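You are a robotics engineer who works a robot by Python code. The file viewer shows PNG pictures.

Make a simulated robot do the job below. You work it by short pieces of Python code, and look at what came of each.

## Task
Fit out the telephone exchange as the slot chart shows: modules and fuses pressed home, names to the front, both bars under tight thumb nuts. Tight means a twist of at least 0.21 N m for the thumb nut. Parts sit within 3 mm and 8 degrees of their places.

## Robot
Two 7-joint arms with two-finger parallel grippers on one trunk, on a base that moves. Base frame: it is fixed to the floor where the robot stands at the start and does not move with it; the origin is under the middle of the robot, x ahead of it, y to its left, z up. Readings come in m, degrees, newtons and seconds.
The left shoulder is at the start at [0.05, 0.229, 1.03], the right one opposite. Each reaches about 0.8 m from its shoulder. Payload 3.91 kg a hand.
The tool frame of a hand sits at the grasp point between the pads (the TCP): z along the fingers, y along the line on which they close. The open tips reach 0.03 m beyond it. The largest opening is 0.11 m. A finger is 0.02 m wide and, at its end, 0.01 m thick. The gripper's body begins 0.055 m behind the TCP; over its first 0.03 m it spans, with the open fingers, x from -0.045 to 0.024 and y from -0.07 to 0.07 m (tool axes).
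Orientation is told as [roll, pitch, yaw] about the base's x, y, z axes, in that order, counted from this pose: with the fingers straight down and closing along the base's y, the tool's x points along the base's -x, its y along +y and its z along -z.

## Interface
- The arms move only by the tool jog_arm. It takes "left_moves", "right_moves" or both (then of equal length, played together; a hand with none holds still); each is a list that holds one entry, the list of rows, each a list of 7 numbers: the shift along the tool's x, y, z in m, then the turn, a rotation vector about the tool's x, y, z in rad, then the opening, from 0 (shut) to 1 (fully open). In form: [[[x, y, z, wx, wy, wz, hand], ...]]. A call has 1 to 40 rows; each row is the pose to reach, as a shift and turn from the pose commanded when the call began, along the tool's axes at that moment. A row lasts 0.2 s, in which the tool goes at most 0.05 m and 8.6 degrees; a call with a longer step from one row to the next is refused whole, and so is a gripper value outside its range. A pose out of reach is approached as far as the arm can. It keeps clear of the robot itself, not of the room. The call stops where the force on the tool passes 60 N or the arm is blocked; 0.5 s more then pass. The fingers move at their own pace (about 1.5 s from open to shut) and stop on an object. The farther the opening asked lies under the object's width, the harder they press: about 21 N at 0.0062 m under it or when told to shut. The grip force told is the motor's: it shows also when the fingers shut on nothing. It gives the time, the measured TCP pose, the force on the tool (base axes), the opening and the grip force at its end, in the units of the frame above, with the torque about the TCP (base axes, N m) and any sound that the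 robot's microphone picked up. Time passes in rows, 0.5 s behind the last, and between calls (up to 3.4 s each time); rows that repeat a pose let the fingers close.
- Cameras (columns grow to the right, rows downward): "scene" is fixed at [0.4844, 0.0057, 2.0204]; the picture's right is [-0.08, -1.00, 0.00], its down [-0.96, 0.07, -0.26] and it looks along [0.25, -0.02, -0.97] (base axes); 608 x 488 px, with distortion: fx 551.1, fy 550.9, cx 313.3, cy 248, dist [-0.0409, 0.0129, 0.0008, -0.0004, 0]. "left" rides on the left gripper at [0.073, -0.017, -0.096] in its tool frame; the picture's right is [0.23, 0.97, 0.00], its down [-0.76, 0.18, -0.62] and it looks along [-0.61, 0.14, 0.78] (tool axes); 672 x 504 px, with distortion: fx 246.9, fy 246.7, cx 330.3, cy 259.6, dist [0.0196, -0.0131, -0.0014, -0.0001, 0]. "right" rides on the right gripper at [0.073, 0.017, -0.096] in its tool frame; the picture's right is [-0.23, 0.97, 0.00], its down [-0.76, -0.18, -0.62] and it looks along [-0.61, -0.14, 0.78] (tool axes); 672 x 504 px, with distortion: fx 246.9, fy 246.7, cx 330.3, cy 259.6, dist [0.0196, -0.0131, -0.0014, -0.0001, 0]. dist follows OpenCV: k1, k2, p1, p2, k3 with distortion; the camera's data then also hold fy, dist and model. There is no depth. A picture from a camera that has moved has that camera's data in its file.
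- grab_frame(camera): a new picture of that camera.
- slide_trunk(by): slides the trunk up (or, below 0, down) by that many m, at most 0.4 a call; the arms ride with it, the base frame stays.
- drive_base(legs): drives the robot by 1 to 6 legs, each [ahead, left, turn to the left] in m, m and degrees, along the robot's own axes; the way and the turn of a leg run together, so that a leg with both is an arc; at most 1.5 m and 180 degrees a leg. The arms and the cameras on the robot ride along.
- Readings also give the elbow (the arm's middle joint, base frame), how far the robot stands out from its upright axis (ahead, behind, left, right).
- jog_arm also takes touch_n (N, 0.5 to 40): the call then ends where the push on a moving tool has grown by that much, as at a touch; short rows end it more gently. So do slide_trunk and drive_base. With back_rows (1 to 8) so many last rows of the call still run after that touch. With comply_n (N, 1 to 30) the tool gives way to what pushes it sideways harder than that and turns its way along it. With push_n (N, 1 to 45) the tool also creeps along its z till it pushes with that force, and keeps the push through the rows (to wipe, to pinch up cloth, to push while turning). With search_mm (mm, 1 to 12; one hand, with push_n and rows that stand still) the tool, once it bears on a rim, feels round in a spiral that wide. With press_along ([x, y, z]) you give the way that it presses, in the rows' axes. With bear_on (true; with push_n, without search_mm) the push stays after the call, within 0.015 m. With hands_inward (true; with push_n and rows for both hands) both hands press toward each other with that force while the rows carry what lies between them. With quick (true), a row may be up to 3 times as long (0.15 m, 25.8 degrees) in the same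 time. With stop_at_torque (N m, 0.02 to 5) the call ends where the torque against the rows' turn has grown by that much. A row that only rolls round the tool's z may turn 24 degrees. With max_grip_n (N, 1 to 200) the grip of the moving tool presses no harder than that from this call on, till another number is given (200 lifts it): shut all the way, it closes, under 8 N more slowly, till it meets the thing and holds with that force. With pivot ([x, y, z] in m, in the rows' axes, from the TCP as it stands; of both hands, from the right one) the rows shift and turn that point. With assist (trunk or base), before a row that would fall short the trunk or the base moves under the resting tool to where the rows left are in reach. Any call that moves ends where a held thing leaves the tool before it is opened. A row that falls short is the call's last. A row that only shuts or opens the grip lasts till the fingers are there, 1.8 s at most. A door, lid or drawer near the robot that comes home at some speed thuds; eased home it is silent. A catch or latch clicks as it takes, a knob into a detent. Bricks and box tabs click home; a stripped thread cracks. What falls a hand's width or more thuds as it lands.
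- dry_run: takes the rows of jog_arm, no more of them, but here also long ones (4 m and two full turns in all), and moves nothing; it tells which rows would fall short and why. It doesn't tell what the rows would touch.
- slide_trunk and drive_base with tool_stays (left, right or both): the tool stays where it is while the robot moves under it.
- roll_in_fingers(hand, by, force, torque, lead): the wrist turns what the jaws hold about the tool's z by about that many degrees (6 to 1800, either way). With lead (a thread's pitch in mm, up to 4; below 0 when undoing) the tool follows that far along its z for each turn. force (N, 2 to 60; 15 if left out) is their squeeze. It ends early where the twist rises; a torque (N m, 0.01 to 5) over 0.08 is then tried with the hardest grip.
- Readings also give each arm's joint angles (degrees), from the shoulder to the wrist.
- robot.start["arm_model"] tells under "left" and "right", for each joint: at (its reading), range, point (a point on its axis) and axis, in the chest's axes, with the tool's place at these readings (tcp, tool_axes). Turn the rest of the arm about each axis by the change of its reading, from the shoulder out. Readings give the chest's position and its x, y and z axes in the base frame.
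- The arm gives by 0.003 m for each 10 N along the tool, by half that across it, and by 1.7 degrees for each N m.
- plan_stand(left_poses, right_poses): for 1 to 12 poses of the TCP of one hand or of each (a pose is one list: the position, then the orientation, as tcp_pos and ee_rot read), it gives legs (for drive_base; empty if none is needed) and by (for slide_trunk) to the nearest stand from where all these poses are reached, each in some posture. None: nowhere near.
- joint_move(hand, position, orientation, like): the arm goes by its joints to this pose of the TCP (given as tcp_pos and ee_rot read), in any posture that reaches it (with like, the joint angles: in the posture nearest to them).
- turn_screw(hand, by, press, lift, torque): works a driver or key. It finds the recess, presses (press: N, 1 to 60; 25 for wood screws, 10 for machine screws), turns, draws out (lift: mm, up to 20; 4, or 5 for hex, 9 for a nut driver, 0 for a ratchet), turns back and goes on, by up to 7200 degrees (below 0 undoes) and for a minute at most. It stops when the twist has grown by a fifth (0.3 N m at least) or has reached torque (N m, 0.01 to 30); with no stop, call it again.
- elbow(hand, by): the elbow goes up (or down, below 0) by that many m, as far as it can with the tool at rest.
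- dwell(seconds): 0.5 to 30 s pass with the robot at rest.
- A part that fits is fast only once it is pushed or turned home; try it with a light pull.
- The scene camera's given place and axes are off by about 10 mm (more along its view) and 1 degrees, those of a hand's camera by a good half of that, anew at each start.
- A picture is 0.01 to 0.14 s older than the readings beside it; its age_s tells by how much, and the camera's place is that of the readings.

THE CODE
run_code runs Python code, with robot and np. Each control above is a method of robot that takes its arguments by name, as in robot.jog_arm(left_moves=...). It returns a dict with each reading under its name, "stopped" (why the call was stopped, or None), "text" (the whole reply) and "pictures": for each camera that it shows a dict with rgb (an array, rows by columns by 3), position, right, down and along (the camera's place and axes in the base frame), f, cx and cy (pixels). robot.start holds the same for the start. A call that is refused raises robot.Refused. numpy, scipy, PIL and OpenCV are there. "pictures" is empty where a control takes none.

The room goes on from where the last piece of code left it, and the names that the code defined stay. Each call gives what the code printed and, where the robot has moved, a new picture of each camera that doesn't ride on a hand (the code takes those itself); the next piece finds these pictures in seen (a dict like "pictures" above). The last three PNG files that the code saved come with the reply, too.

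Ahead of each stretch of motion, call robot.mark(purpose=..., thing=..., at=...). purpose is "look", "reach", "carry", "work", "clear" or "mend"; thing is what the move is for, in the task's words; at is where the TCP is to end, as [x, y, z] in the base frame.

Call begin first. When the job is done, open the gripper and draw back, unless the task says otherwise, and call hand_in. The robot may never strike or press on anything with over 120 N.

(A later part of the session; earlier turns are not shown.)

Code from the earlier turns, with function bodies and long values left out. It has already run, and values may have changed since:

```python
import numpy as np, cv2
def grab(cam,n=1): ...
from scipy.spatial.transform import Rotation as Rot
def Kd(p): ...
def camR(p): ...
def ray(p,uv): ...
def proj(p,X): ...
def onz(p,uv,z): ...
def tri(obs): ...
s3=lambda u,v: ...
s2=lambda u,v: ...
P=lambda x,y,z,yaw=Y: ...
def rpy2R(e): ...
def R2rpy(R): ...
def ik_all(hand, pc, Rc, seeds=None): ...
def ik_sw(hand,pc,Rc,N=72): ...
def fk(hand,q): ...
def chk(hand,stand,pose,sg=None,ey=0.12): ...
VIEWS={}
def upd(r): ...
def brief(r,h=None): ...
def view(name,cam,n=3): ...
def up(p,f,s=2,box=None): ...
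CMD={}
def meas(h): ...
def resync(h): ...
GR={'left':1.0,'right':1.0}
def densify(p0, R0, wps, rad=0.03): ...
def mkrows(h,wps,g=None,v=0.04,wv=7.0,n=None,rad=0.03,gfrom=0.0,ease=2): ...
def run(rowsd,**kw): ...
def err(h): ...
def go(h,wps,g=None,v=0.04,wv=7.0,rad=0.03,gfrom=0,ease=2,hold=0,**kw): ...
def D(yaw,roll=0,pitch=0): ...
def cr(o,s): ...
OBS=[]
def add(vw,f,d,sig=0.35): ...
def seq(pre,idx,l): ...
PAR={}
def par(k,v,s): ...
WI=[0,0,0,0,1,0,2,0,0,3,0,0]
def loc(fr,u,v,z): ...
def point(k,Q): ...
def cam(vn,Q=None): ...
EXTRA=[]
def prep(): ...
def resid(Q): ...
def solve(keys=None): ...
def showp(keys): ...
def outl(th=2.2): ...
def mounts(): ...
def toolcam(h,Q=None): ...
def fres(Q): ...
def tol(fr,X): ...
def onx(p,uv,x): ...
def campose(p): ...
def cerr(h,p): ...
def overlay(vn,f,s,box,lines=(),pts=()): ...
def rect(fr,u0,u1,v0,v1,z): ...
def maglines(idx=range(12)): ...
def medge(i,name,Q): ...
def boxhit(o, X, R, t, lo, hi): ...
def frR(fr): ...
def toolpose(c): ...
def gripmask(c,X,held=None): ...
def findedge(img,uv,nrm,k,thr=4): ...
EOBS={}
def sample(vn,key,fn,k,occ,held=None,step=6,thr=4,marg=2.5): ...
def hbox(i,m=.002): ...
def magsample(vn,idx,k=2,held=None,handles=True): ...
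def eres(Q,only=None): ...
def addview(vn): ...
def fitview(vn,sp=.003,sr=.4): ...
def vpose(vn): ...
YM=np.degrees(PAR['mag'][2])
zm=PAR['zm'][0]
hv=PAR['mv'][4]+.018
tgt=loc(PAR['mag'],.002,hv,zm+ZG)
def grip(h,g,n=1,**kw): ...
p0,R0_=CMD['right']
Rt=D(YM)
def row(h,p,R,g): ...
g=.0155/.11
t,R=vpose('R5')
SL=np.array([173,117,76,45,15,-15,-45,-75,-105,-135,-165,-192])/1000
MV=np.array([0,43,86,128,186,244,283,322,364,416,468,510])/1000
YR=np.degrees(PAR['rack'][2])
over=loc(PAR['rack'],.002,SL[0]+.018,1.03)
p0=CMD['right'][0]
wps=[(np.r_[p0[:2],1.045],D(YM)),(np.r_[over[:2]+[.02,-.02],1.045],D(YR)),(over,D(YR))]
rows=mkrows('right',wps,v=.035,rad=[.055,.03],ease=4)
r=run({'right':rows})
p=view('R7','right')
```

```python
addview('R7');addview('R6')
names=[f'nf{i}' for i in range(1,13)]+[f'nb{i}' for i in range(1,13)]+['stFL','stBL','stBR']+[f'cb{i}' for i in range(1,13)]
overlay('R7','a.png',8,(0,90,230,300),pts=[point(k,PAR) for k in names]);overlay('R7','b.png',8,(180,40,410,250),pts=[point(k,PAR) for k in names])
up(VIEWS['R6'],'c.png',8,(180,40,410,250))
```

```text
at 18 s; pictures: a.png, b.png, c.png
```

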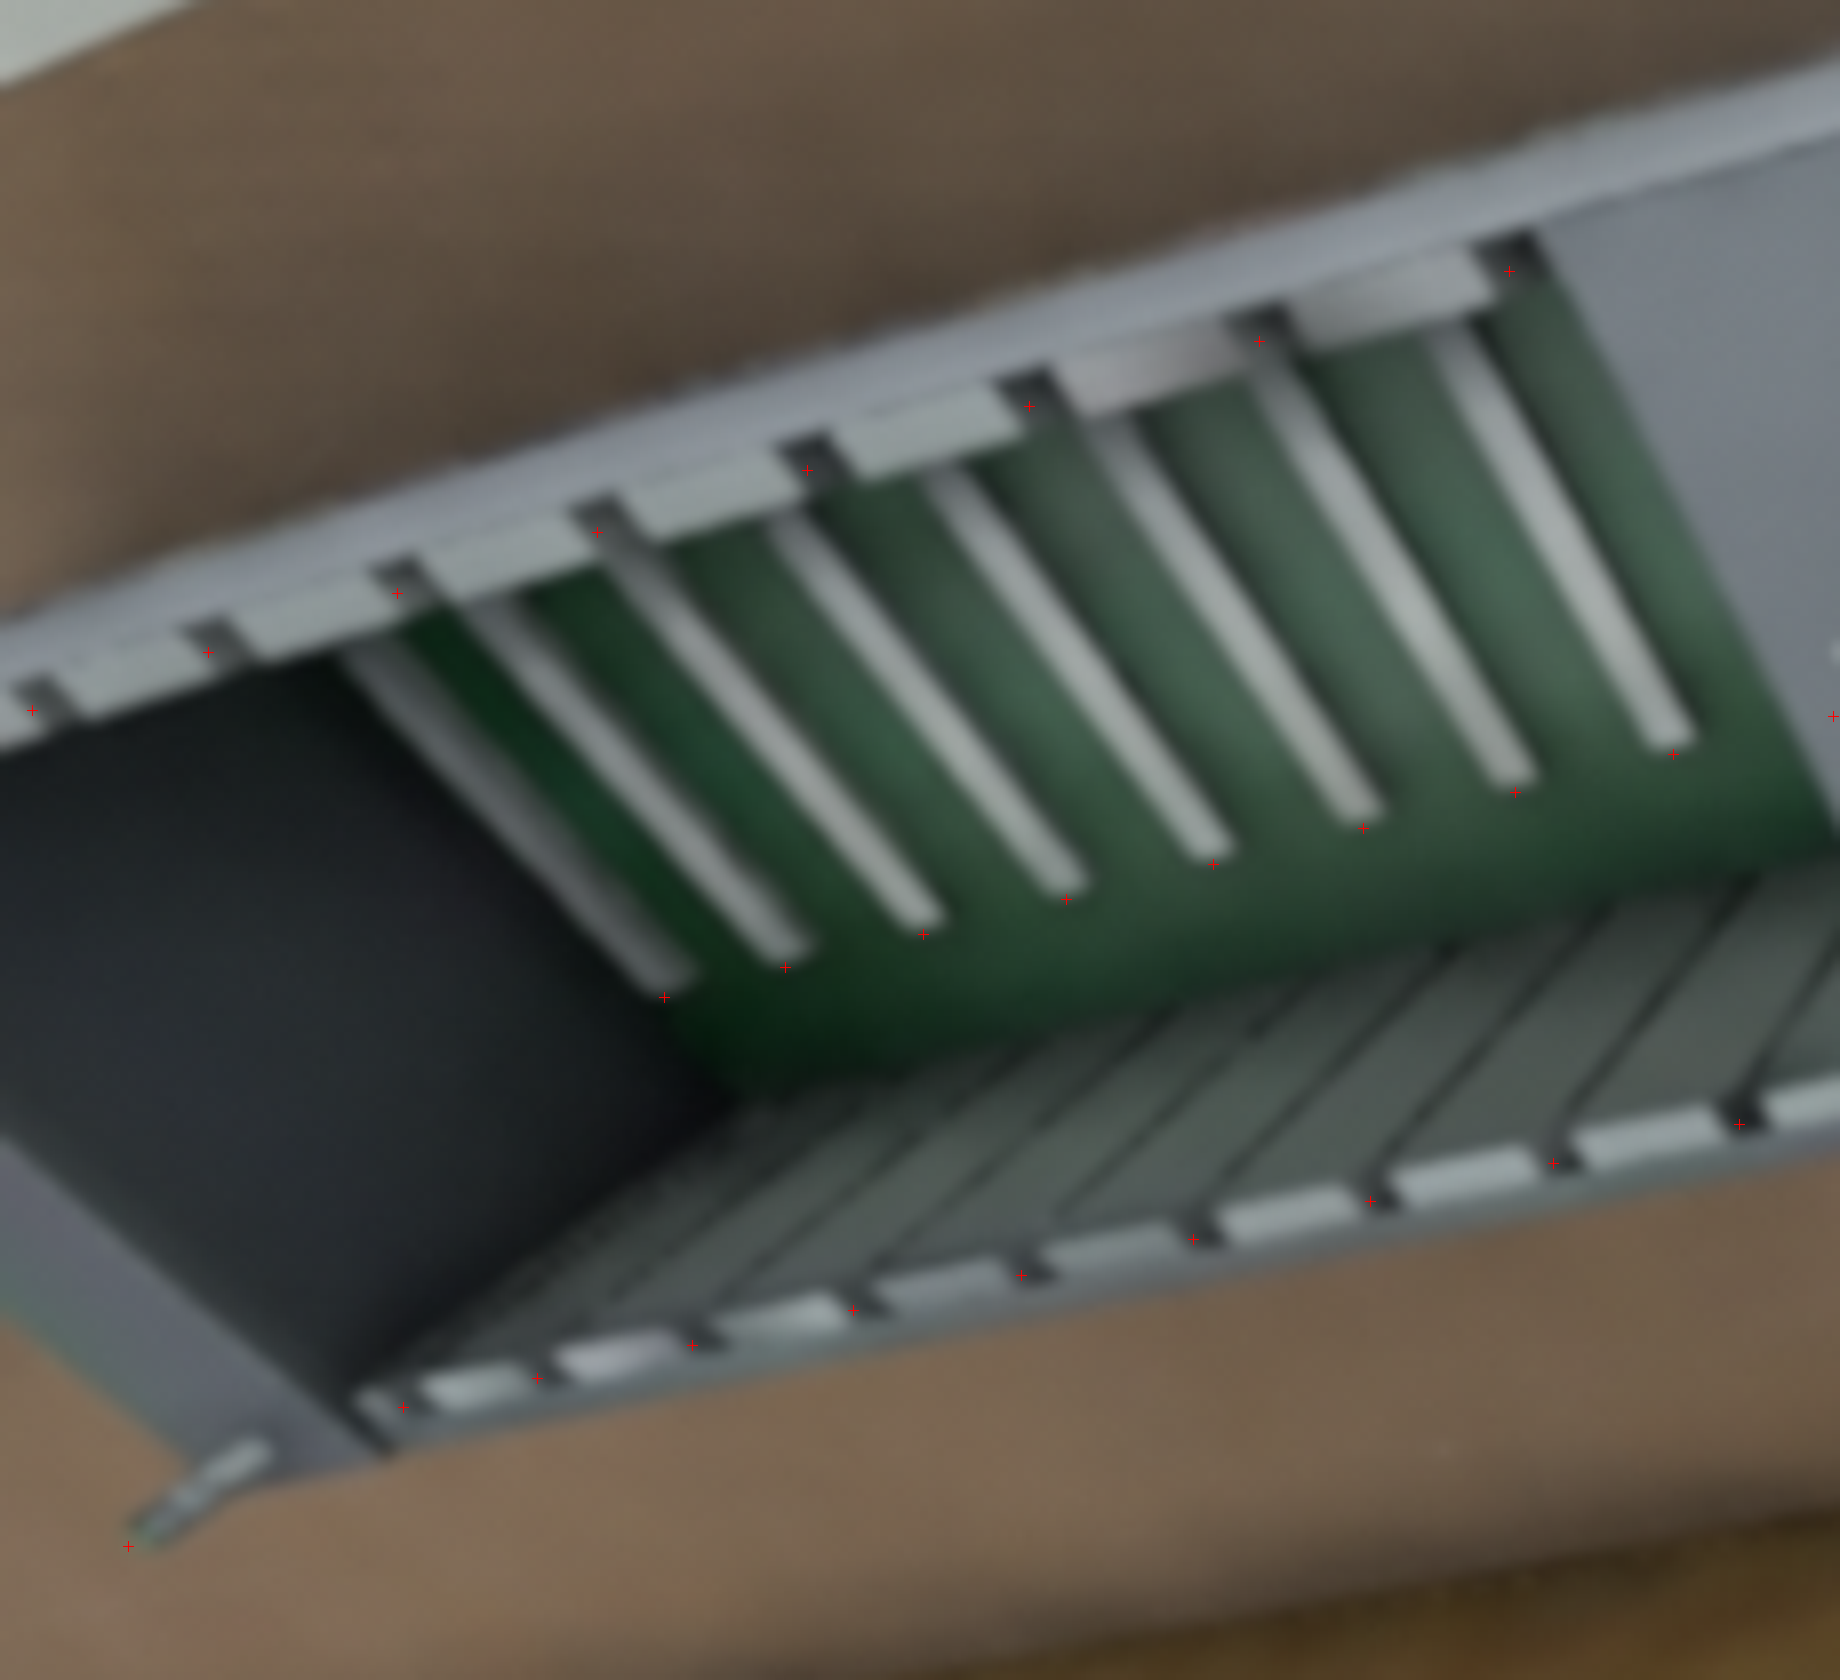

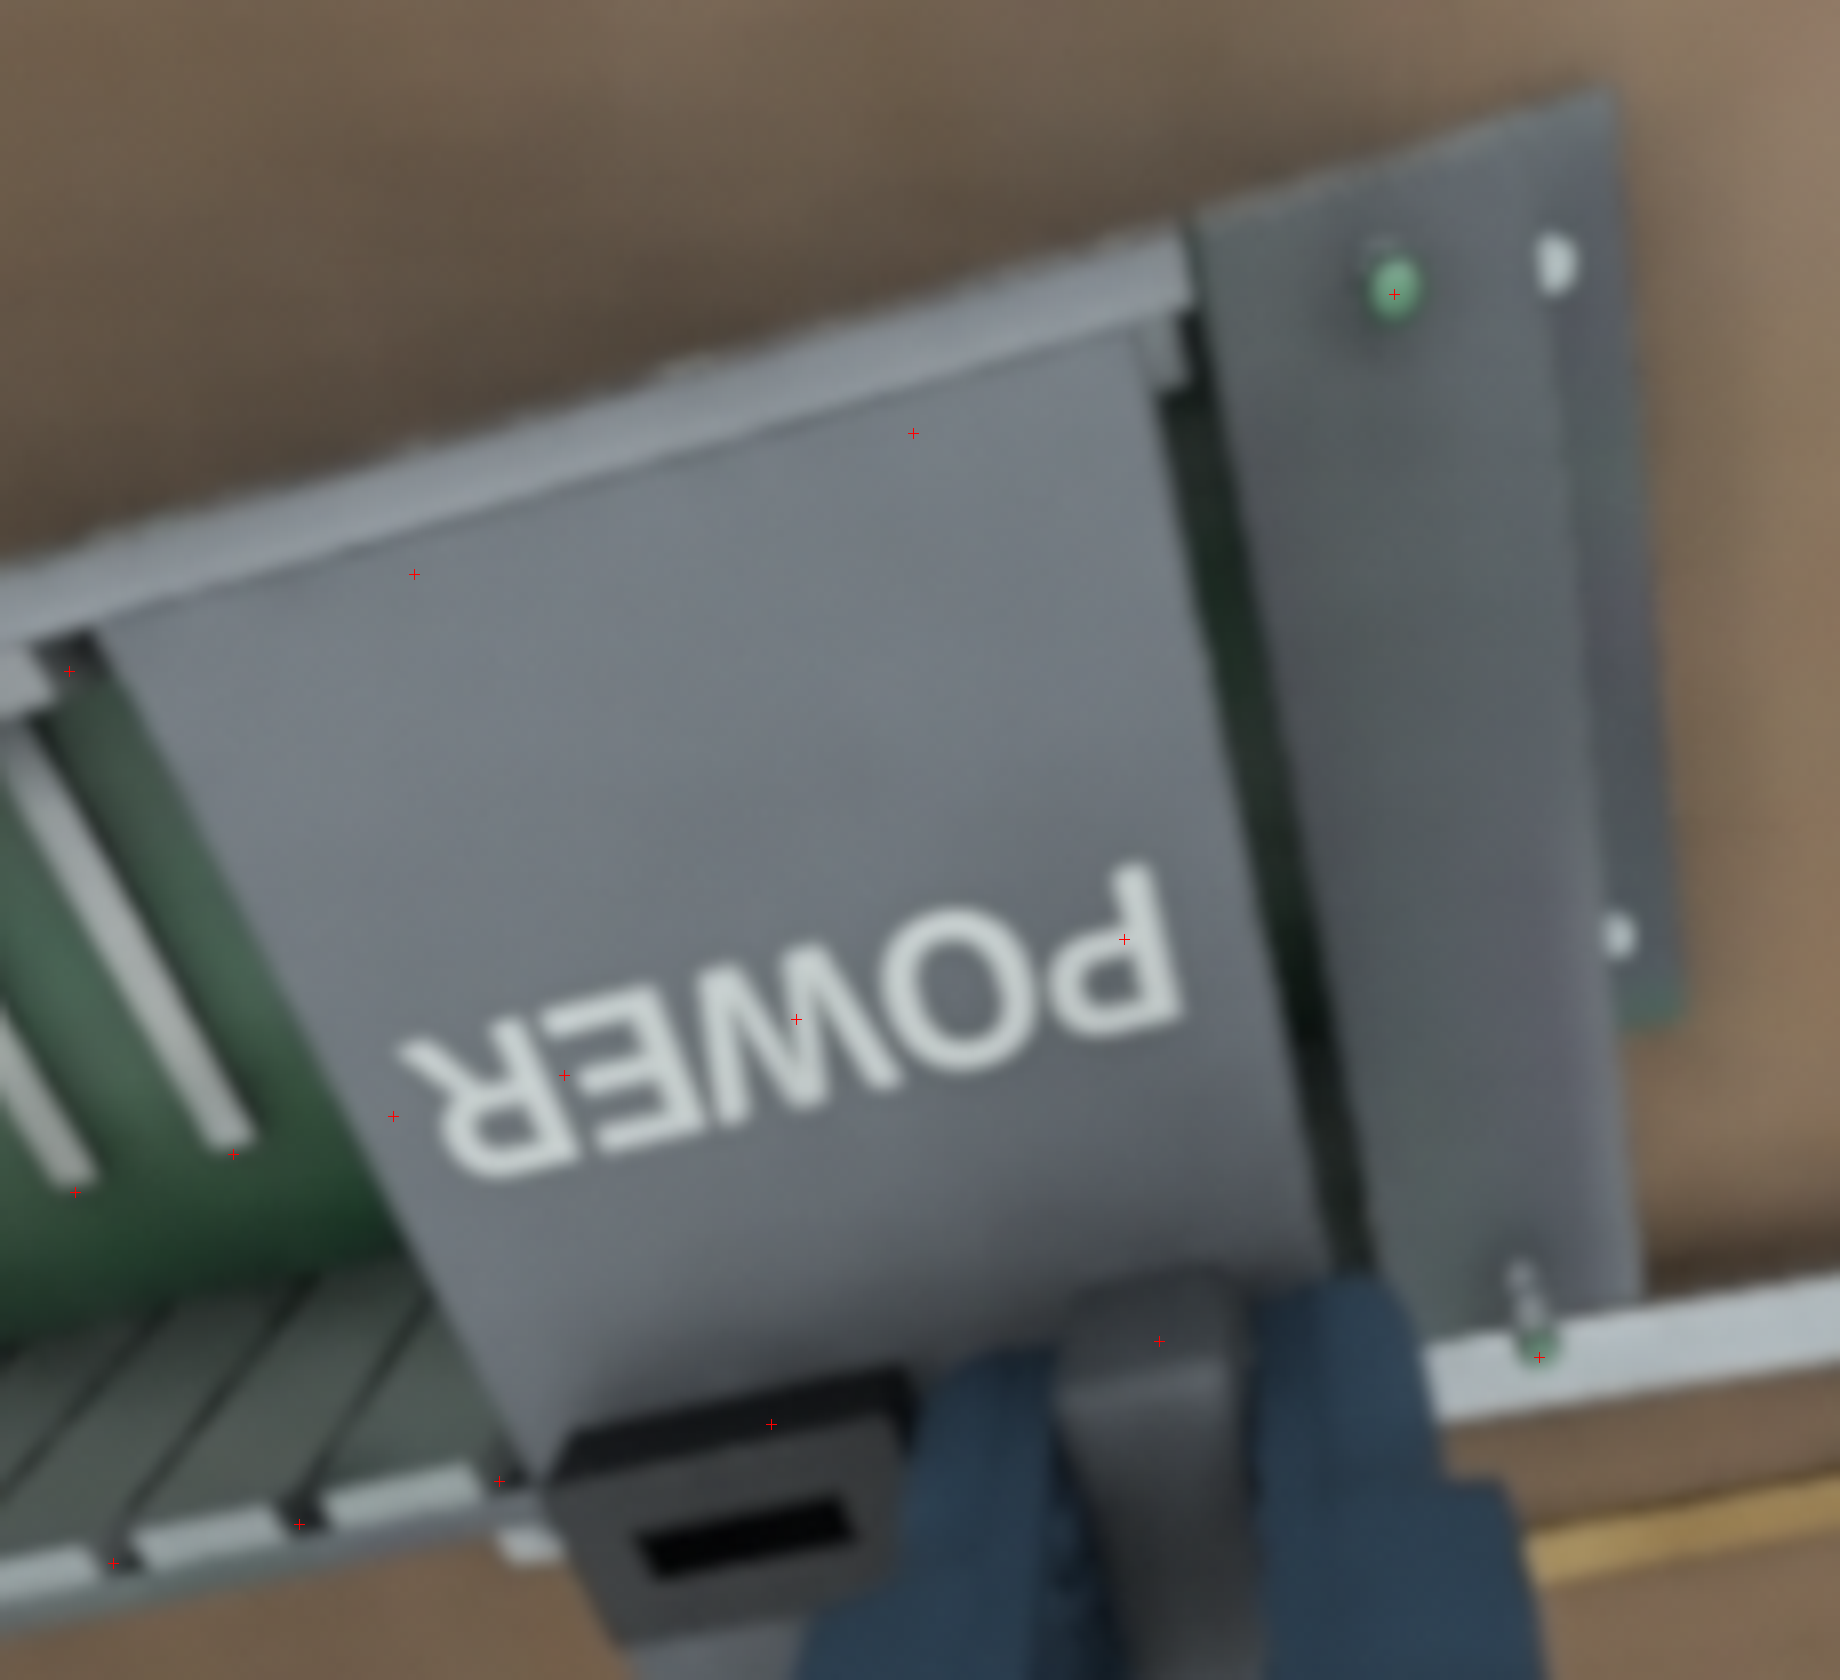

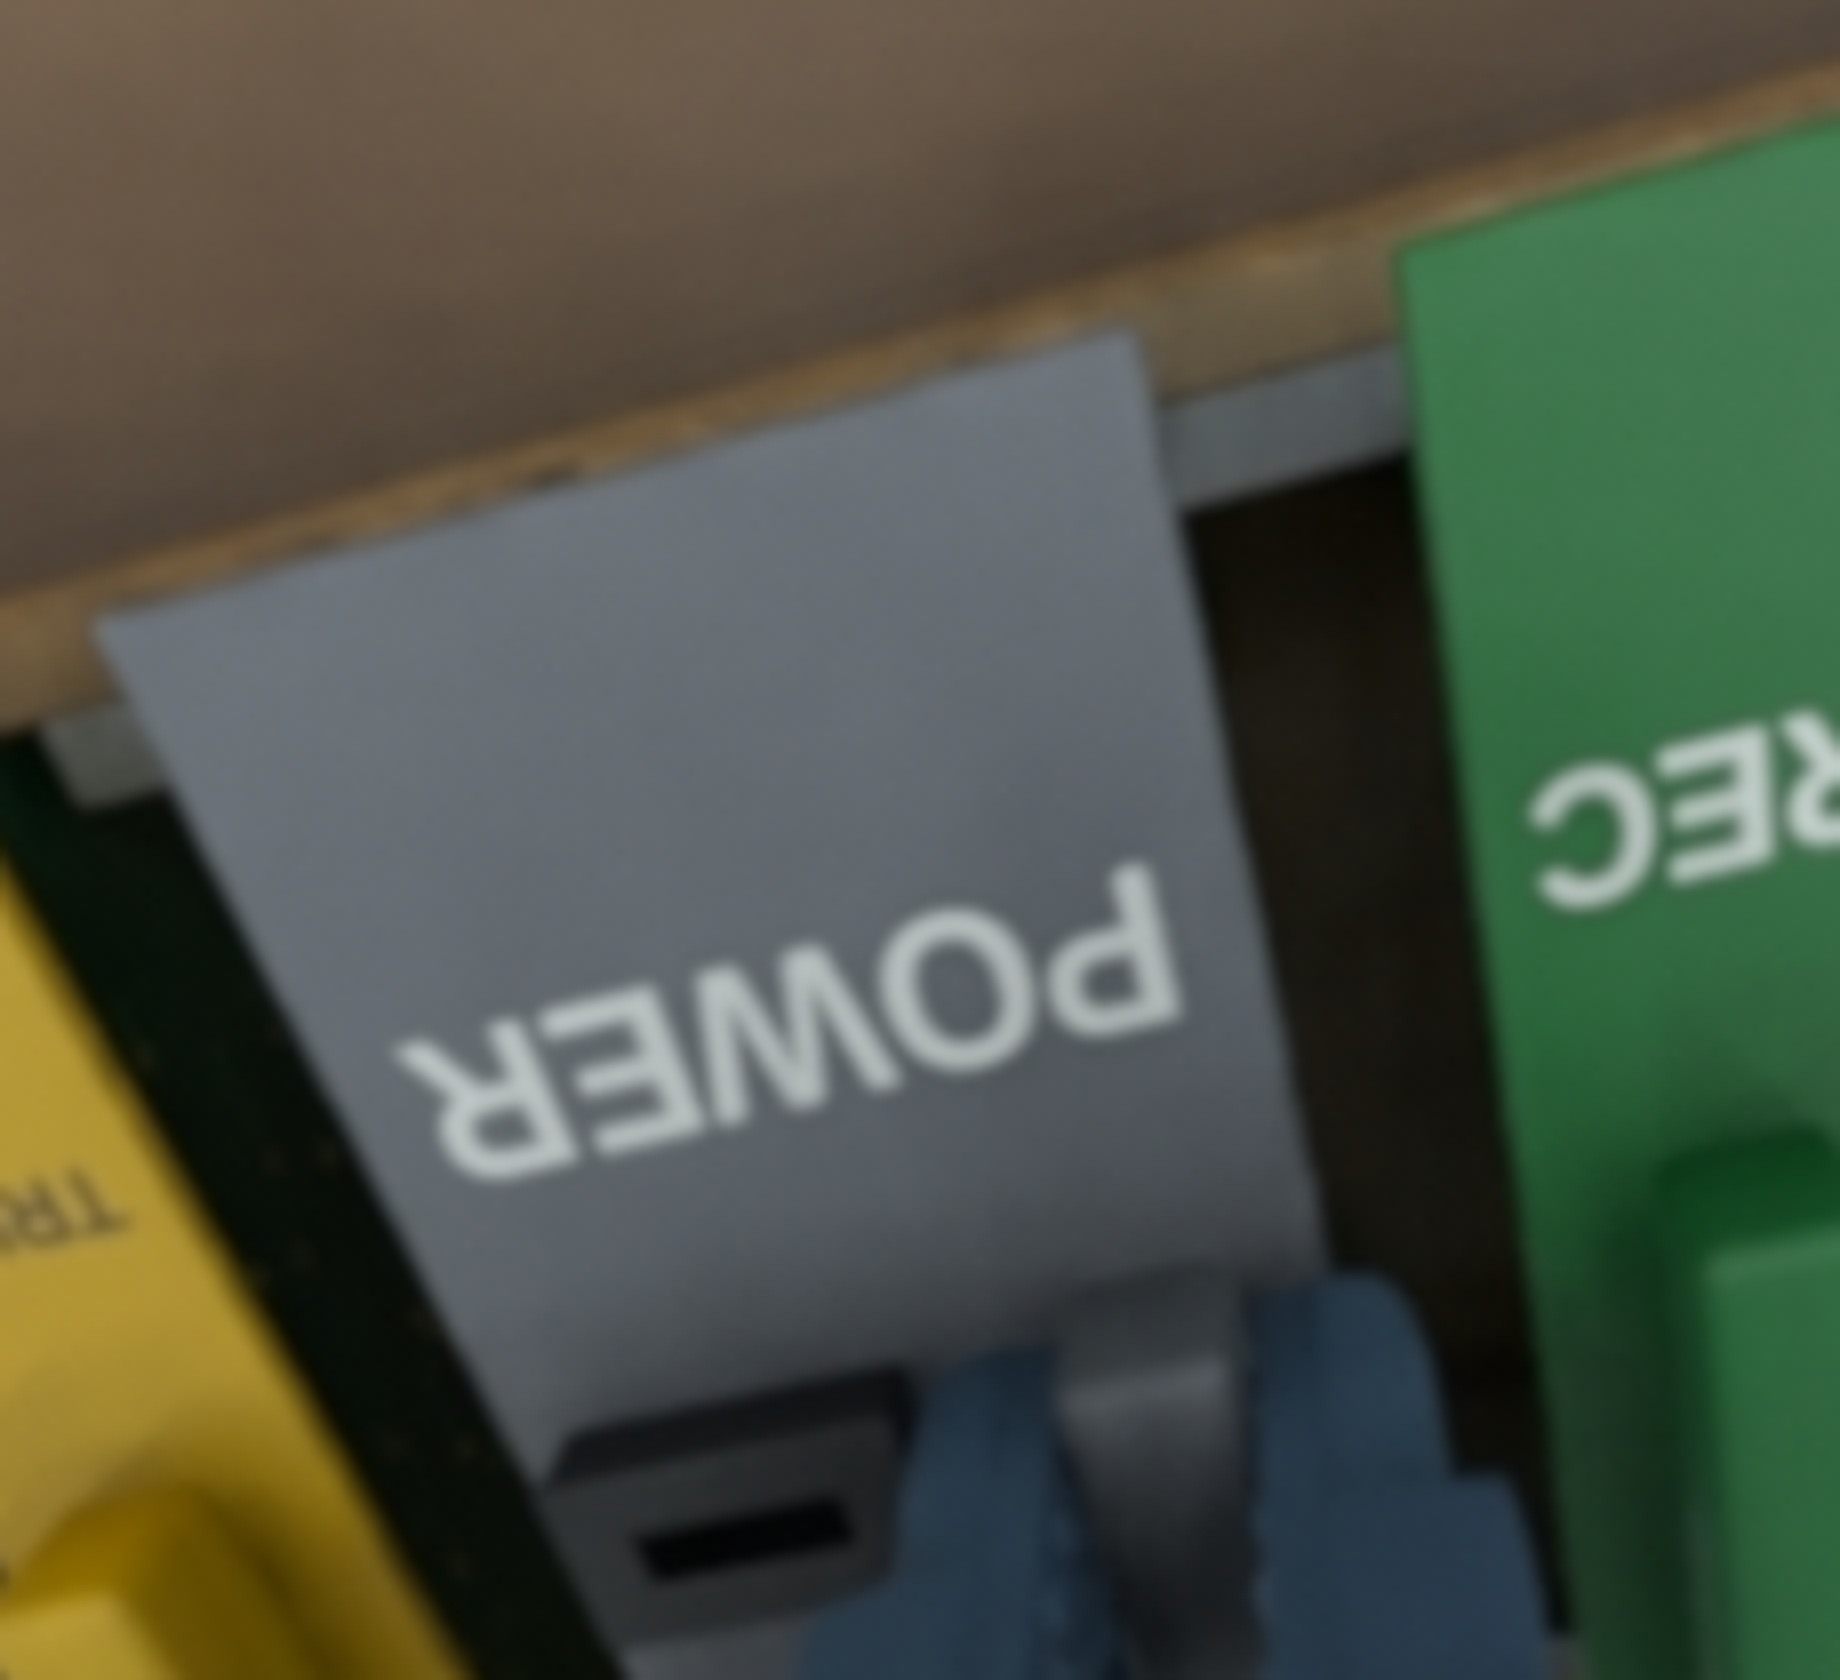

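```python
a=cr((0,90),8);b=cr((180,40),8)
add('R7',a,seq('nf',range(4,12),[(1516,263),(1271,334),(1039,400),(815,462),(608,525),(410,583),(222,643),(47,702)]),.5)
add('R7',a,seq('nb',range(11,3,-1),[(545,1372),(700,1338),(861,1303),(1029,1268),(1200,1231),(1378,1195),(1558,1157),(1742,1117)]),.5)
add('R7',a,seq('cb',range(11,4,-1),[(785,960),(923,927),(1067,893),(1213,857),(1362,821),(1515,785),(1673,747)]),.6)
add('R7',b,{'stFL':(1395,288),'stBL':(1538,1350)});add('R7',a,{'stBR':(147,1533)},.6);add('R7',s2,{'b1L':(1128,359),'restS2':(906,438)},.5)
par('slot',SL,.00005);par('mv0',.2618,1)
del PAR['mv'];MVO=MV.copy()
par('mv',.2618-MV,1)
def mvres(Q): return (Q['mv']-Q['mv0'][0]+MV)/.0003
WI[1]=4;par('mw',[.0293,.061,.024,.049,.0313],.001)
par('rl',[.0035,.0495,.0557,.063],.002)   # notch half width, inner, outer, wall
par('eb',[.205,.236,.879],.002)
def redge(key,Q):
    nw,ai,ao,aw=Q['rl'];z=Q['zr'][0];S=Q['slot'];k,sd=key[0],key[1]
    if k=='n': s=S[key[2]]+key[3]*nw;E=((sd*ai,s,z),(sd*ao,s,z))
    elif k=='e': s=S[key[2]];E=((sd*ao,s-nw,z),(sd*ao,s+nw,z))
    elif k=='b': E=((sd*ai,S[key[2]]-nw,z),(sd*ai,S[key[2]+1]+nw,z))
    elif k=='w': E=((sd*aw,-.2+.05*key[2],z),(sd*aw,-.15+.05*key[2],z))
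    elif k=='i': E=((-.045,sd*Q['eb'][0],Q['eb'][2]),(.045,sd*Q['eb'][0],Q['eb'][2]))
    return loc(Q['rack'],*E[0]),loc(Q['rack'],*E[1])
def racksample(vn,k=2,held=None,free=range(12)):
    occ=[(*frR(PAR['rack']),[-.066,SL[i]-SW[i]/2-.002,.8785],[.066,SL[i]+SW[i]/2+.002,.885]) for i in range(12) if i not in free]
    occ+=[(*frR(PAR['rack']),[-.014,SL[i]-.008+(.018 if i==0 else 0),.8785],[.04,SL[i]+.008+(.018 if i==0 else 0),.90]) for i in range(12) if i not in free]
    for sd in(-1,1):
        keys=[('n',sd,i,s) for i in free for s in(-1,1)]+[('b',sd,i) for i in free if i+1 in free]
        if sd==-1: keys+=[('e',sd,i) for i in free]
        for key in keys: sample(vn,('r',)+key,lambda Q,key=key:redge(key,Q),k,occ,held,step=8,marg=1.2 if key[0] in 'ne' else 2.5)
SW=np.array([62,50,32,30,30,30,30,30,30,30,30,24])/1000
def heldbox(w,off=0): return ([-.068,-off-w/2-.003,.029],[.068,-off+w/2+.003,.125])
EXTRA[:]=[fres,eres,mvres];solve()
HB=heldbox(.062,.018)
racksample('R7',2,HB);racksample('R1',1.5);racksample('L1',1.5);racksample('S0',1.5)
magsample('R2',range(12),2);magsample('R3',range(12),2);magsample('R6',[i for i in range(12) if i!=4],4);print(fitview('R6'));magsample('R6',range(12),2)
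for k in list(EOBS):
    if k[0] in('R4','R5'): del EOBS[k]
for k in('v_R4','v_R5'): PAR.pop(k)
solve();showp(['scene','left','right','fing','rack','zr','an','rl','stud','mag','zm','Lm','mv0','mv','mu','mw','hd','v_R7','v_R6'])
t,R=vpose('R6');print('R6',R2rpy(R),tol(PAR['mag'],t)-[0,PAR['mv'][4],PAR['zm'][0]])
t,R=vpose('R7');print('R7',R2rpy(R),tol(PAR['rack'],t)-[0,SL[0],PAR['zr'][0]],np.degrees(PAR['rack'][2]),np.degrees(PAR['mag'][2]))
```

```text
rms 3.087271867966835 it 5
(array([ 0.3977,  0.2206, -0.0329]), array([ 0.1762, -0.1406, -0.0145]), np.float64(0.8056458540985386), 188)
rms 3.169821278122117 it 4
scene [-0.0033  0.0013  0.0098  0.0022 -0.0023 -0.0068] +- [1.44 2.02 1.85 1.69 1.2  0.92]
left [ 0.002  -0.0008  0.0008  0.0027 -0.0004 -0.0015] +- [0.29 1.14 1.43 1.49 1.12 1.31]
right [-0.0016  0.0032  0.004  -0.0019  0.0058 -0.0023] +- [0.18 1.14 1.42 0.99 0.84 0.99]
fing [0.0095 0.0009 0.0301] +- [0.17 0.18 1.84]
rack [ 0.716   0.0114 -0.0172] +- [0.38 0.26 0.9 ]
zr [0.8767] +- [1.77]
an [0.0527] +- [0.07]
rl [0.0035 0.0497 0.0555 0.063 ] +- [0.04 0.06 0.08 2.  ]
stud [0.0541 0.222  0.9006] +- [0.13 0.19 1.76]
mag [ 0.9756 -0.3    -0.0166] +- [0.47 0.   1.22]
zm [0.8731] +- [1.8]
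Lm [0.1243] +- [0.15]
mv0 [0.2616] +- [0.3]
mv [ 0.2617  0.2188  0.1755  0.1335  0.0755  0.0177 -0.0213 -0.0606 -0.1025 -0.1543 -0.2064 -0.2484] +- [0.32 0.3  0.29 0.29 0.29 0.29 0.3  0.31 0.32 0.34 0.36 0.38]
mu [ 0.0001  0.0001 -0.     -0.      0.0001 -0.     -0.0001  0.0001  0.0003  0.     -0.0002 -0.0003] +- [0.23 0.2  0.18 0.17 0.16 0.16 0.16 0.17 0.19 0.23 0.24 0.26]
mw [0.029  0.0608 0.0241 0.049  0.0306] +- [0.07 0.15 0.19 0.34 0.14]
hd [-0.0117  0.037   0.0053  0.0162  0.0184] +- [0.1  2.   0.13 0.14 0.53]
v_R7 [ 0.0005  0.0001  0.0014 -0.0039  0.0065  0.001 ] +- [0.35 0.3  0.34 1.01 1.34 0.88]
v_R6 [ 0.0003  0.0002  0.0002  0.0031 -0.0009 -0.0001] +- [0.26 0.26 0.26 0.78 1.25 0.8 ]
R6 [ 0.1567  0.0987 -1.1635] [[0.0014 0.0182 0.0313]]
R7 [-0.1459  0.3207 -1.1148] [[0.0028 0.0174 0.1526]] -0.9848019181006937 -0.9532785149240326
at 18 s; pictures: none, as the robot has not moved
```

```python
outl(2.5)
for (vn,key),e in EOBS.items():
    fn,t,uv,nr,s=e;A,B=fn(PAR);d=((proj(cam(vn),A+t[:,None]*(B-A))-uv)*nr).sum(1)
    if np.abs(d).mean()>1: print(vn,key,np.round(d,1))
```

```text
L1 stBL [-0.0431  1.1387]
L2 stBR [-0.0626  1.576 ]
R0 stBL [0.7026 1.5034]
R7 nf4 [-30.0199   8.4667]
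R7 nf5 [-27.9115   7.6367]
R7 nf6 [-26.2606   7.2103]
R7 nf7 [-24.3137   7.0698]
R7 nf8 [-23.1925   6.6315]
R7 nf9 [-21.756    6.6437]
R7 nf10 [-20.0498   6.2454]
R7 nf11 [-18.2963   5.7982]
S0 ('m', 2, 'B') [-1.5 -1.5]
S0 ('m', 8, 'B') [-1.1 -1.1]
R7 ('r', 'n', -1, 8, -1) [-3.1]
R7 ('r', 'n', 1, 11, 1) [2.]
L1 ('r', 'n', -1, 3, -1) [-1.1]
L1 ('r', 'n', -1, 3, 1) [1.1]
R6 ('m', 5, 'L') [1.7 1.5 1.2 1.1 0.8 0.9 0.6 1.1]
R6 ('m', 6, 'L') [-1.7  1.7  1.4 -0.7  1.5  1.4  1.3  1.3]
at 18 s; pictures: none, as the robot has not moved
```

```python
OBS[:]=[(o[0],'nf%d'%(int(o[1][2:])-1),o[2],o[3]) if o[0]=='R7' and o[1][:2]=='nf' else o for o in OBS]
solve();racksample('R7',2,HB);racksample('R1',1.5);solve();outl(2.5)
showp(['scene','left','right','fing','rack','zr','an','rl','stud','mag','zm','Lm','mv0','mv','mu','mw','hd','v_R7','v_R6'])
t,R=vpose('R6');print('R6',R2rpy(R),tol(PAR['mag'],t)-[0,PAR['mv'][4],PAR['zm'][0]])
t,R=vpose('R7');print('R7',R2rpy(R),tol(PAR['rack'],t)-[0,SL[0],PAR['zr'][0]],np.degrees(PAR['rack'][2]),np.degrees(PAR['mag'][2]))
print(t,CMD['right'][0],R2rpy(CMD['right'][1]))
```

```text
rms 0.7154877282235518 it 2
rms 0.5770580506182341 it 1
L1 stBL [-0.0446  1.0547]
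scene [-0.003   0.0024  0.0102  0.0033 -0.0028 -0.006 ] +- [1.44 2.   1.85 1.67 1.19 0.91]
left [ 0.002  -0.0012  0.001   0.0014 -0.0003 -0.0006] +- [0.29 1.13 1.43 1.48 1.12 1.3 ]
right [-0.0017  0.0025  0.0043 -0.0045  0.0062 -0.0006] +- [0.18 1.14 1.42 0.91 0.84 0.97]
fing [0.0096 0.0009 0.0305] +- [0.17 0.18 1.83]
rack [ 0.7162  0.0117 -0.0178] +- [0.37 0.26 0.89]
zr [0.8766] +- [1.77]
an [0.0526] +- [0.07]
rl [0.0035 0.0496 0.0555 0.063 ] +- [0.04 0.05 0.08 2.  ]
stud [0.054  0.2219 0.9004] +- [0.13 0.19 1.75]
mag [ 0.9757 -0.3    -0.0176] +- [0.47 0.   1.21]
zm [0.8728] +- [1.79]
Lm [0.1244] +- [0.15]
mv0 [0.2617] +- [0.3]
mv [ 0.2618  0.2189  0.1755  0.1335  0.0756  0.0177 -0.0212 -0.0605 -0.1024 -0.1543 -0.2063 -0.2483] +- [0.31 0.3  0.29 0.29 0.29 0.29 0.3  0.31 0.32 0.34 0.36 0.38]
mu [ 0.0001  0.0002 -0.     -0.      0.0001  0.     -0.0001  0.0001  0.0002  0.     -0.0003 -0.0003] +- [0.23 0.2  0.18 0.17 0.16 0.16 0.16 0.17 0.19 0.23 0.24 0.26]
mw [0.029  0.0608 0.0241 0.0491 0.0306] +- [0.07 0.15 0.19 0.34 0.14]
hd [-0.0118  0.037   0.0053  0.0163  0.0183] +- [0.1  2.   0.13 0.14 0.53]
v_R7 [ 0.0001 -0.0001  0.0009 -0.0018  0.0007 -0.0004] +- [0.35 0.27 0.32 0.89 1.09 0.82]
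v_R6 [ 0.0005  0.0002  0.0004  0.0026 -0.0001 -0.    ] +- [0.26 0.26 0.26 0.78 1.24 0.79]
R6 [ 0.1291  0.1451 -1.1592] [[0.0014 0.0182 0.0318]]
R7 [-0.0209 -0.0065 -1.1901] [[0.0021 0.017  0.1522]] -1.019001763445566 -1.0099199623036903
[0.7217 0.2016 1.0288] [0.7219 0.2027 1.03  ] [ 0.      0.     -1.0607]
at 18 s; pictures: none, as the robot has not moved
```

```python
cl=cam('L3');g=cr((200,120),6)
def onv(c,uv,fr,v):
    d=np.atleast_2d(ray(c,uv));o=c['position'];n=np.array([-np.sin(fr[2]),np.cos(fr[2]),0]);p0=loc(fr,0,v,0)
    return tol(fr,o+d*(((p0-o)@n)/(d@n))[:,None])
print('card',onv(cl,[g(440,565),g(405,765)],PAR['rack'],SL[0]),'body',onv(cl,[g(503,552),g(745,685)],PAR['rack'],SL[0]+.026))
YR=np.degrees(PAR['rack'][2]);zr=PAR['zr'][0]
tg=loc(PAR['rack'],.0014,SL[0]+.0185,1.006)
r=go('right',[(tg,D(YR))],v=.008,ease=1)
def rackfix(vn,held,free):
    addview(vn)
    for k in(3,2):
        racksample(vn,k,held,free);o=fitview(vn,.0015,.15)
    t,R=vpose(vn);print(vn,o);return tol(PAR['rack'],t)[0],R2rpy(R)
p=view('R8','right');l,e=rackfix('R8',HB,range(12));print(l-[0,SL[0],zr],e)
view('L4','left');up(VIEWS['L4'],'b.png',8,(230,160,370,290))
```

```text
card [[-0.0534  0.173   0.9139]
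 [-0.0492  0.173   0.9802]] body [[-0.0465  0.199   0.9188]
 [ 0.043   0.199   0.9187]]
t=19.0 stop=None
 right: p=[0.7193, 0.2032, 1.0068] e=[0.1, 0.0, -1.1] F=[-0.1, -0.6, -8.0] T=[0.15, -0.03, -0.03] w=0.0113 g=20.9 q=[99.3, -13.1, -99.4, 59.9, -76.5, 84.7, -87.4]
 meas-cmd [-1.73  0.08  0.8 ] [ 0.1  -0.   -0.08]
  right joints allow a turn about the tool's z of [270.0, -80.0]
R8 (array([-0.5409,  0.3697, -0.261 ]), array([-0.0308,  0.114 , -0.0632]), np.float64(0.38455067652900843), 69)
[0.0005 0.0183 0.1287] [ 0.0023  0.1245 -1.1315]
at 19 s; pictures: scene, b.png
```

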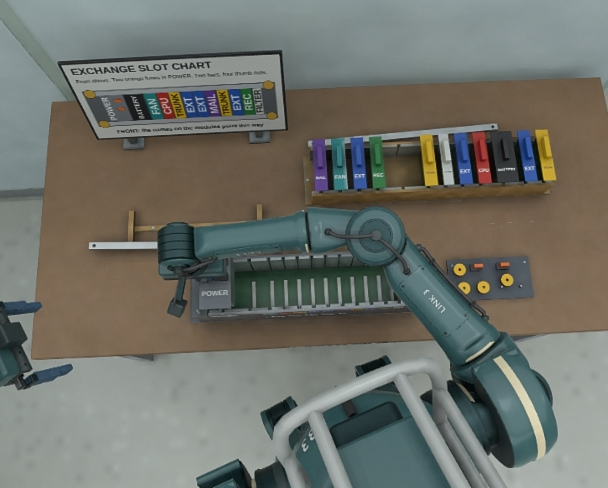

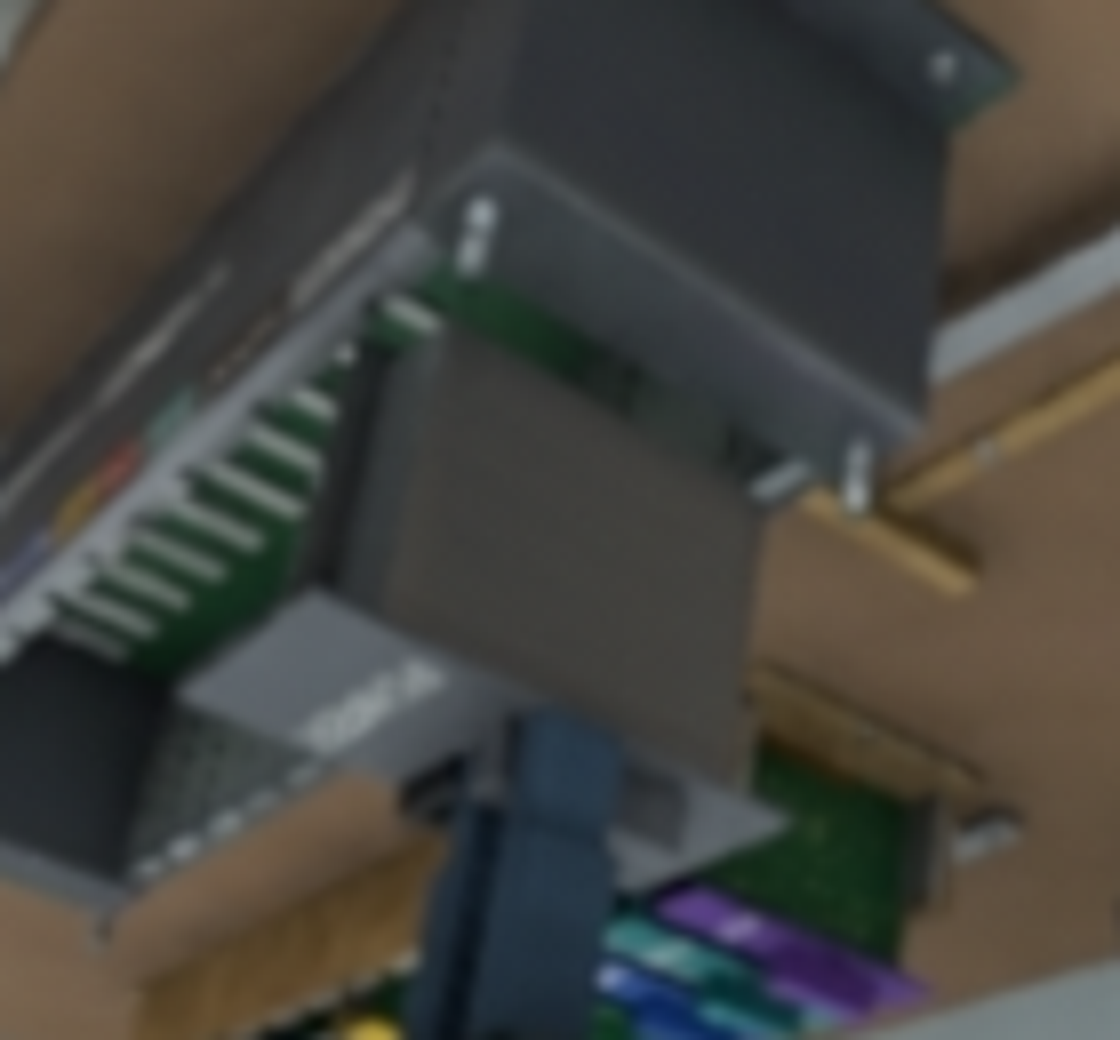

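```python
def down(h,tg,R,step=.005,**kw):
    p0=CMD[h][0];n=max(1,int(np.ceil(abs(p0[2]-tg[2])/step)))
    rows=[row(h,[tg[0],tg[1],p0[2]+(tg[2]-p0[2])*(i+1)/n],R,GR[h]) for i in range(n)]
    r=run({h:rows},**kw)
    if r['stopped'] and 'push_n' not in kw: CMD[h]=(np.array([tg[0],tg[1],r[h+'_tcp_pos'][2]-r[h+'_force'][2]*.0003]),R)
    brief(r,h);print(' meas-cmd',*err(h))
    for k in r:
        if k not in robot.start and 'joints allow' not in k and not k.startswith('stopped in'): print(' ',k,r[k])
    return r
tg=loc(PAR['rack'],.002,SL[0]+.0185,.908)
r=down('right',tg,D(YR),touch_n=10)
p=view('R9','right');up(p,'a.png',3,(20,0,660,360))
```

```text
t=23.3 stop=None
 right: p=[0.7207, 0.2039, 0.911] e=[0.1, 0.0, -1.1] F=[1.4, 1.9, 1.6] T=[-0.05, -0.06, -0.02] w=0.0113 g=21.1 q=[89.4, -14.6, -106.1, 57.3, -81.7, 76.3, -87.9]
 meas-cmd [-0.93  0.79  3.  ] [ 0.1  -0.   -0.08]
  heard snap
at 23 s; pictures: scene, a.png
```

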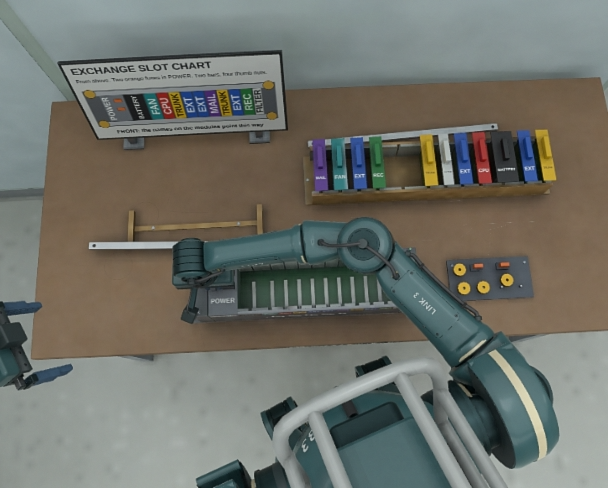

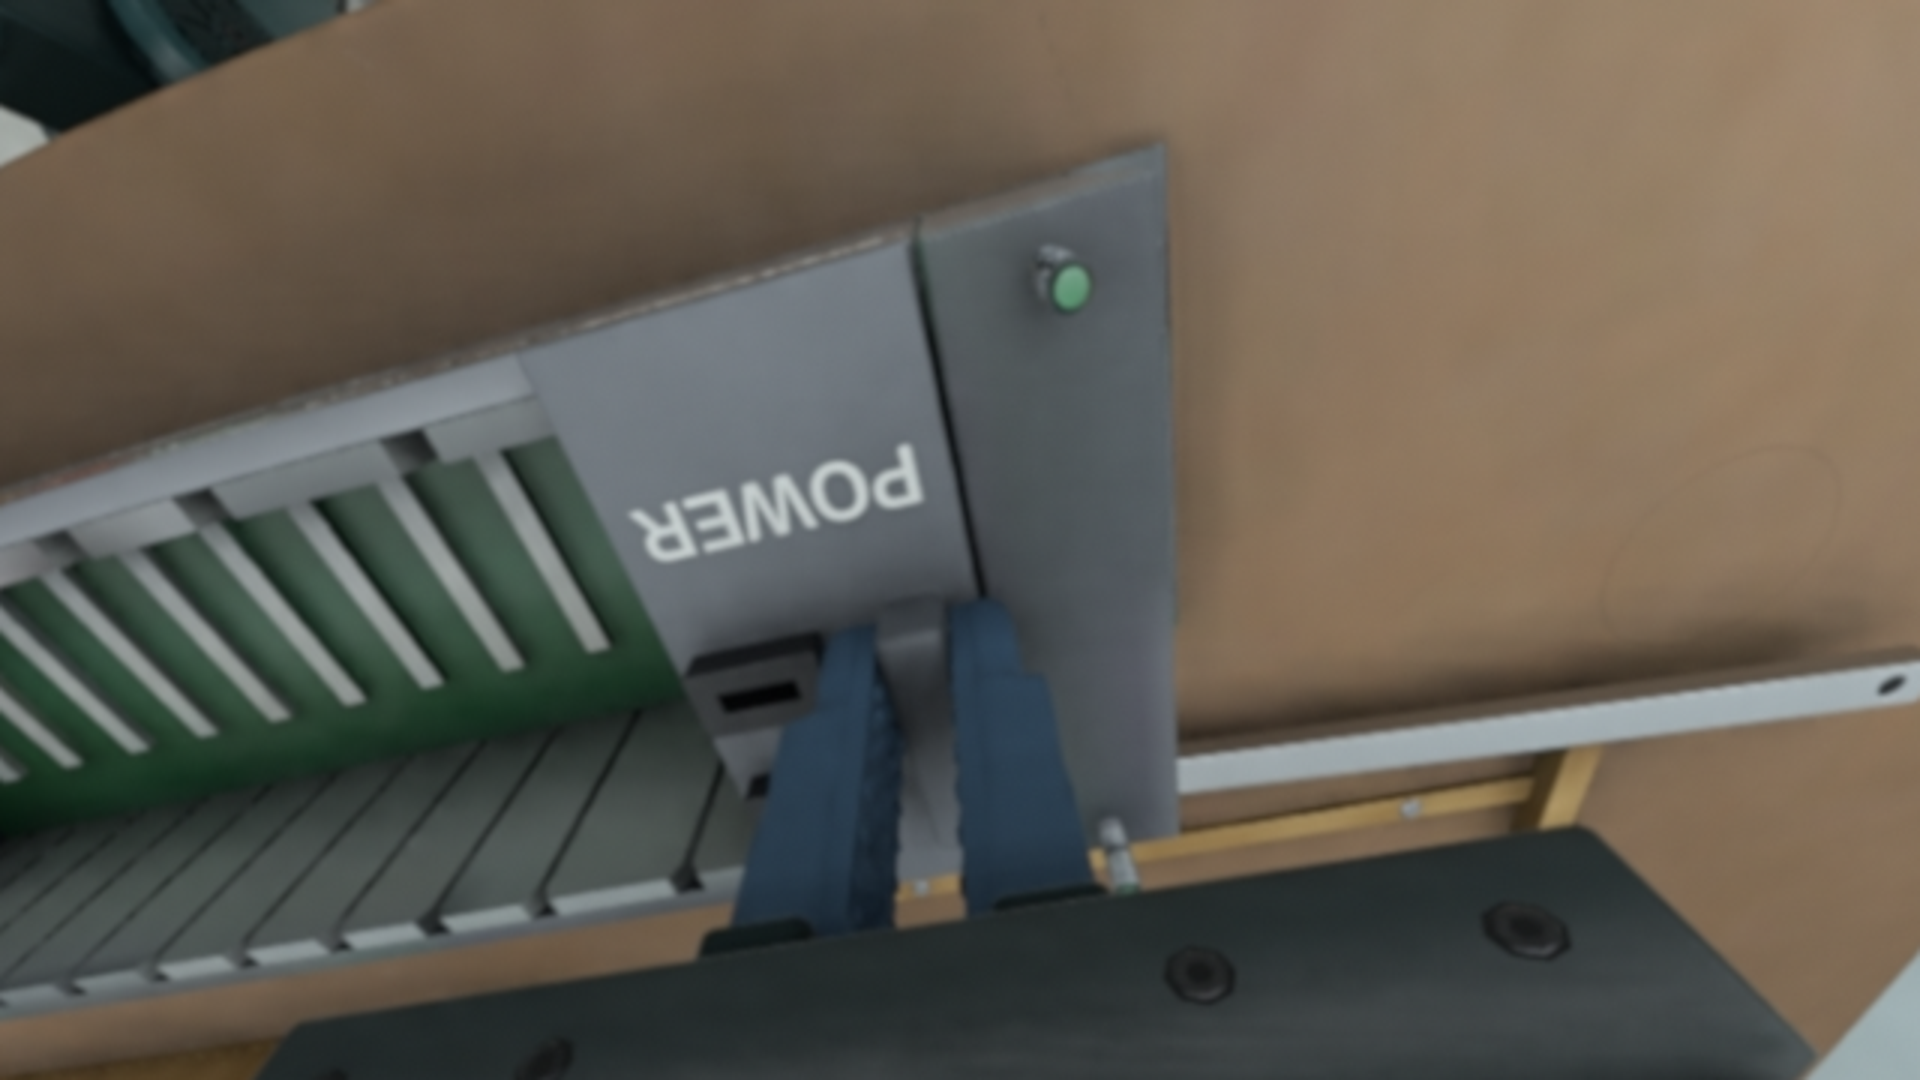

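```python
def rackfix2(vn,held,free):
    addview(vn)
    for k in(5,3,2):
        racksample(vn,k,held,free);o=fitview(vn,.0015,.15)
    t,R=vpose(vn);print(vn,o);return tol(PAR['rack'],t)[0],R2rpy(R)
l,e=rackfix2('R9',heldbox(.062,.018),range(1,12));print(l-[0,SL[0],zr],e)
robot.mark(purpose='work',thing='POWER module',at=[float(tg[0]),float(tg[1]),.911])
r=down('right',np.r_[tg[:2],.902],D(YR),step=.002,touch_n=22)
p=view('R10','right');l,e=rackfix2('R10',heldbox(.062,.018),range(1,12));print(l-[0,SL[0],zr],e)
up(p,'a.png',3,(20,0,660,360))
```

```text
R9 (array([ 0.2185,  0.4287, -0.1915]), array([-0.0292, -0.0116, -0.0254]), np.float64(1.1229209703629923), 26)
[0.0017 0.0178 0.0344] [ 0.0257 -0.0206 -1.1371]
t=24.4 stop=None
 right: p=[0.7207, 0.204, 0.911] e=[0.1, 0.0, -1.1] F=[0.7, -4.4, 15.6] T=[-0.02, 0.1, 0.03] w=0.0113 g=21.1 q=[89.2, -15.0, -106.1, 56.6, -81.7, 76.5, -88.3]
 meas-cmd [-0.93  0.89  9.  ] [ 0.1  -0.   -0.08]
R10 (array([ 0.1716,  0.4388, -0.0945]), array([-0.0106,  0.0219, -0.0112]), np.float64(1.1764659207062043), 27)
[0.0017 0.0179 0.0345] [ 0.0222  0.0088 -1.1184]
at 24 s; pictures: scene, a.png
```

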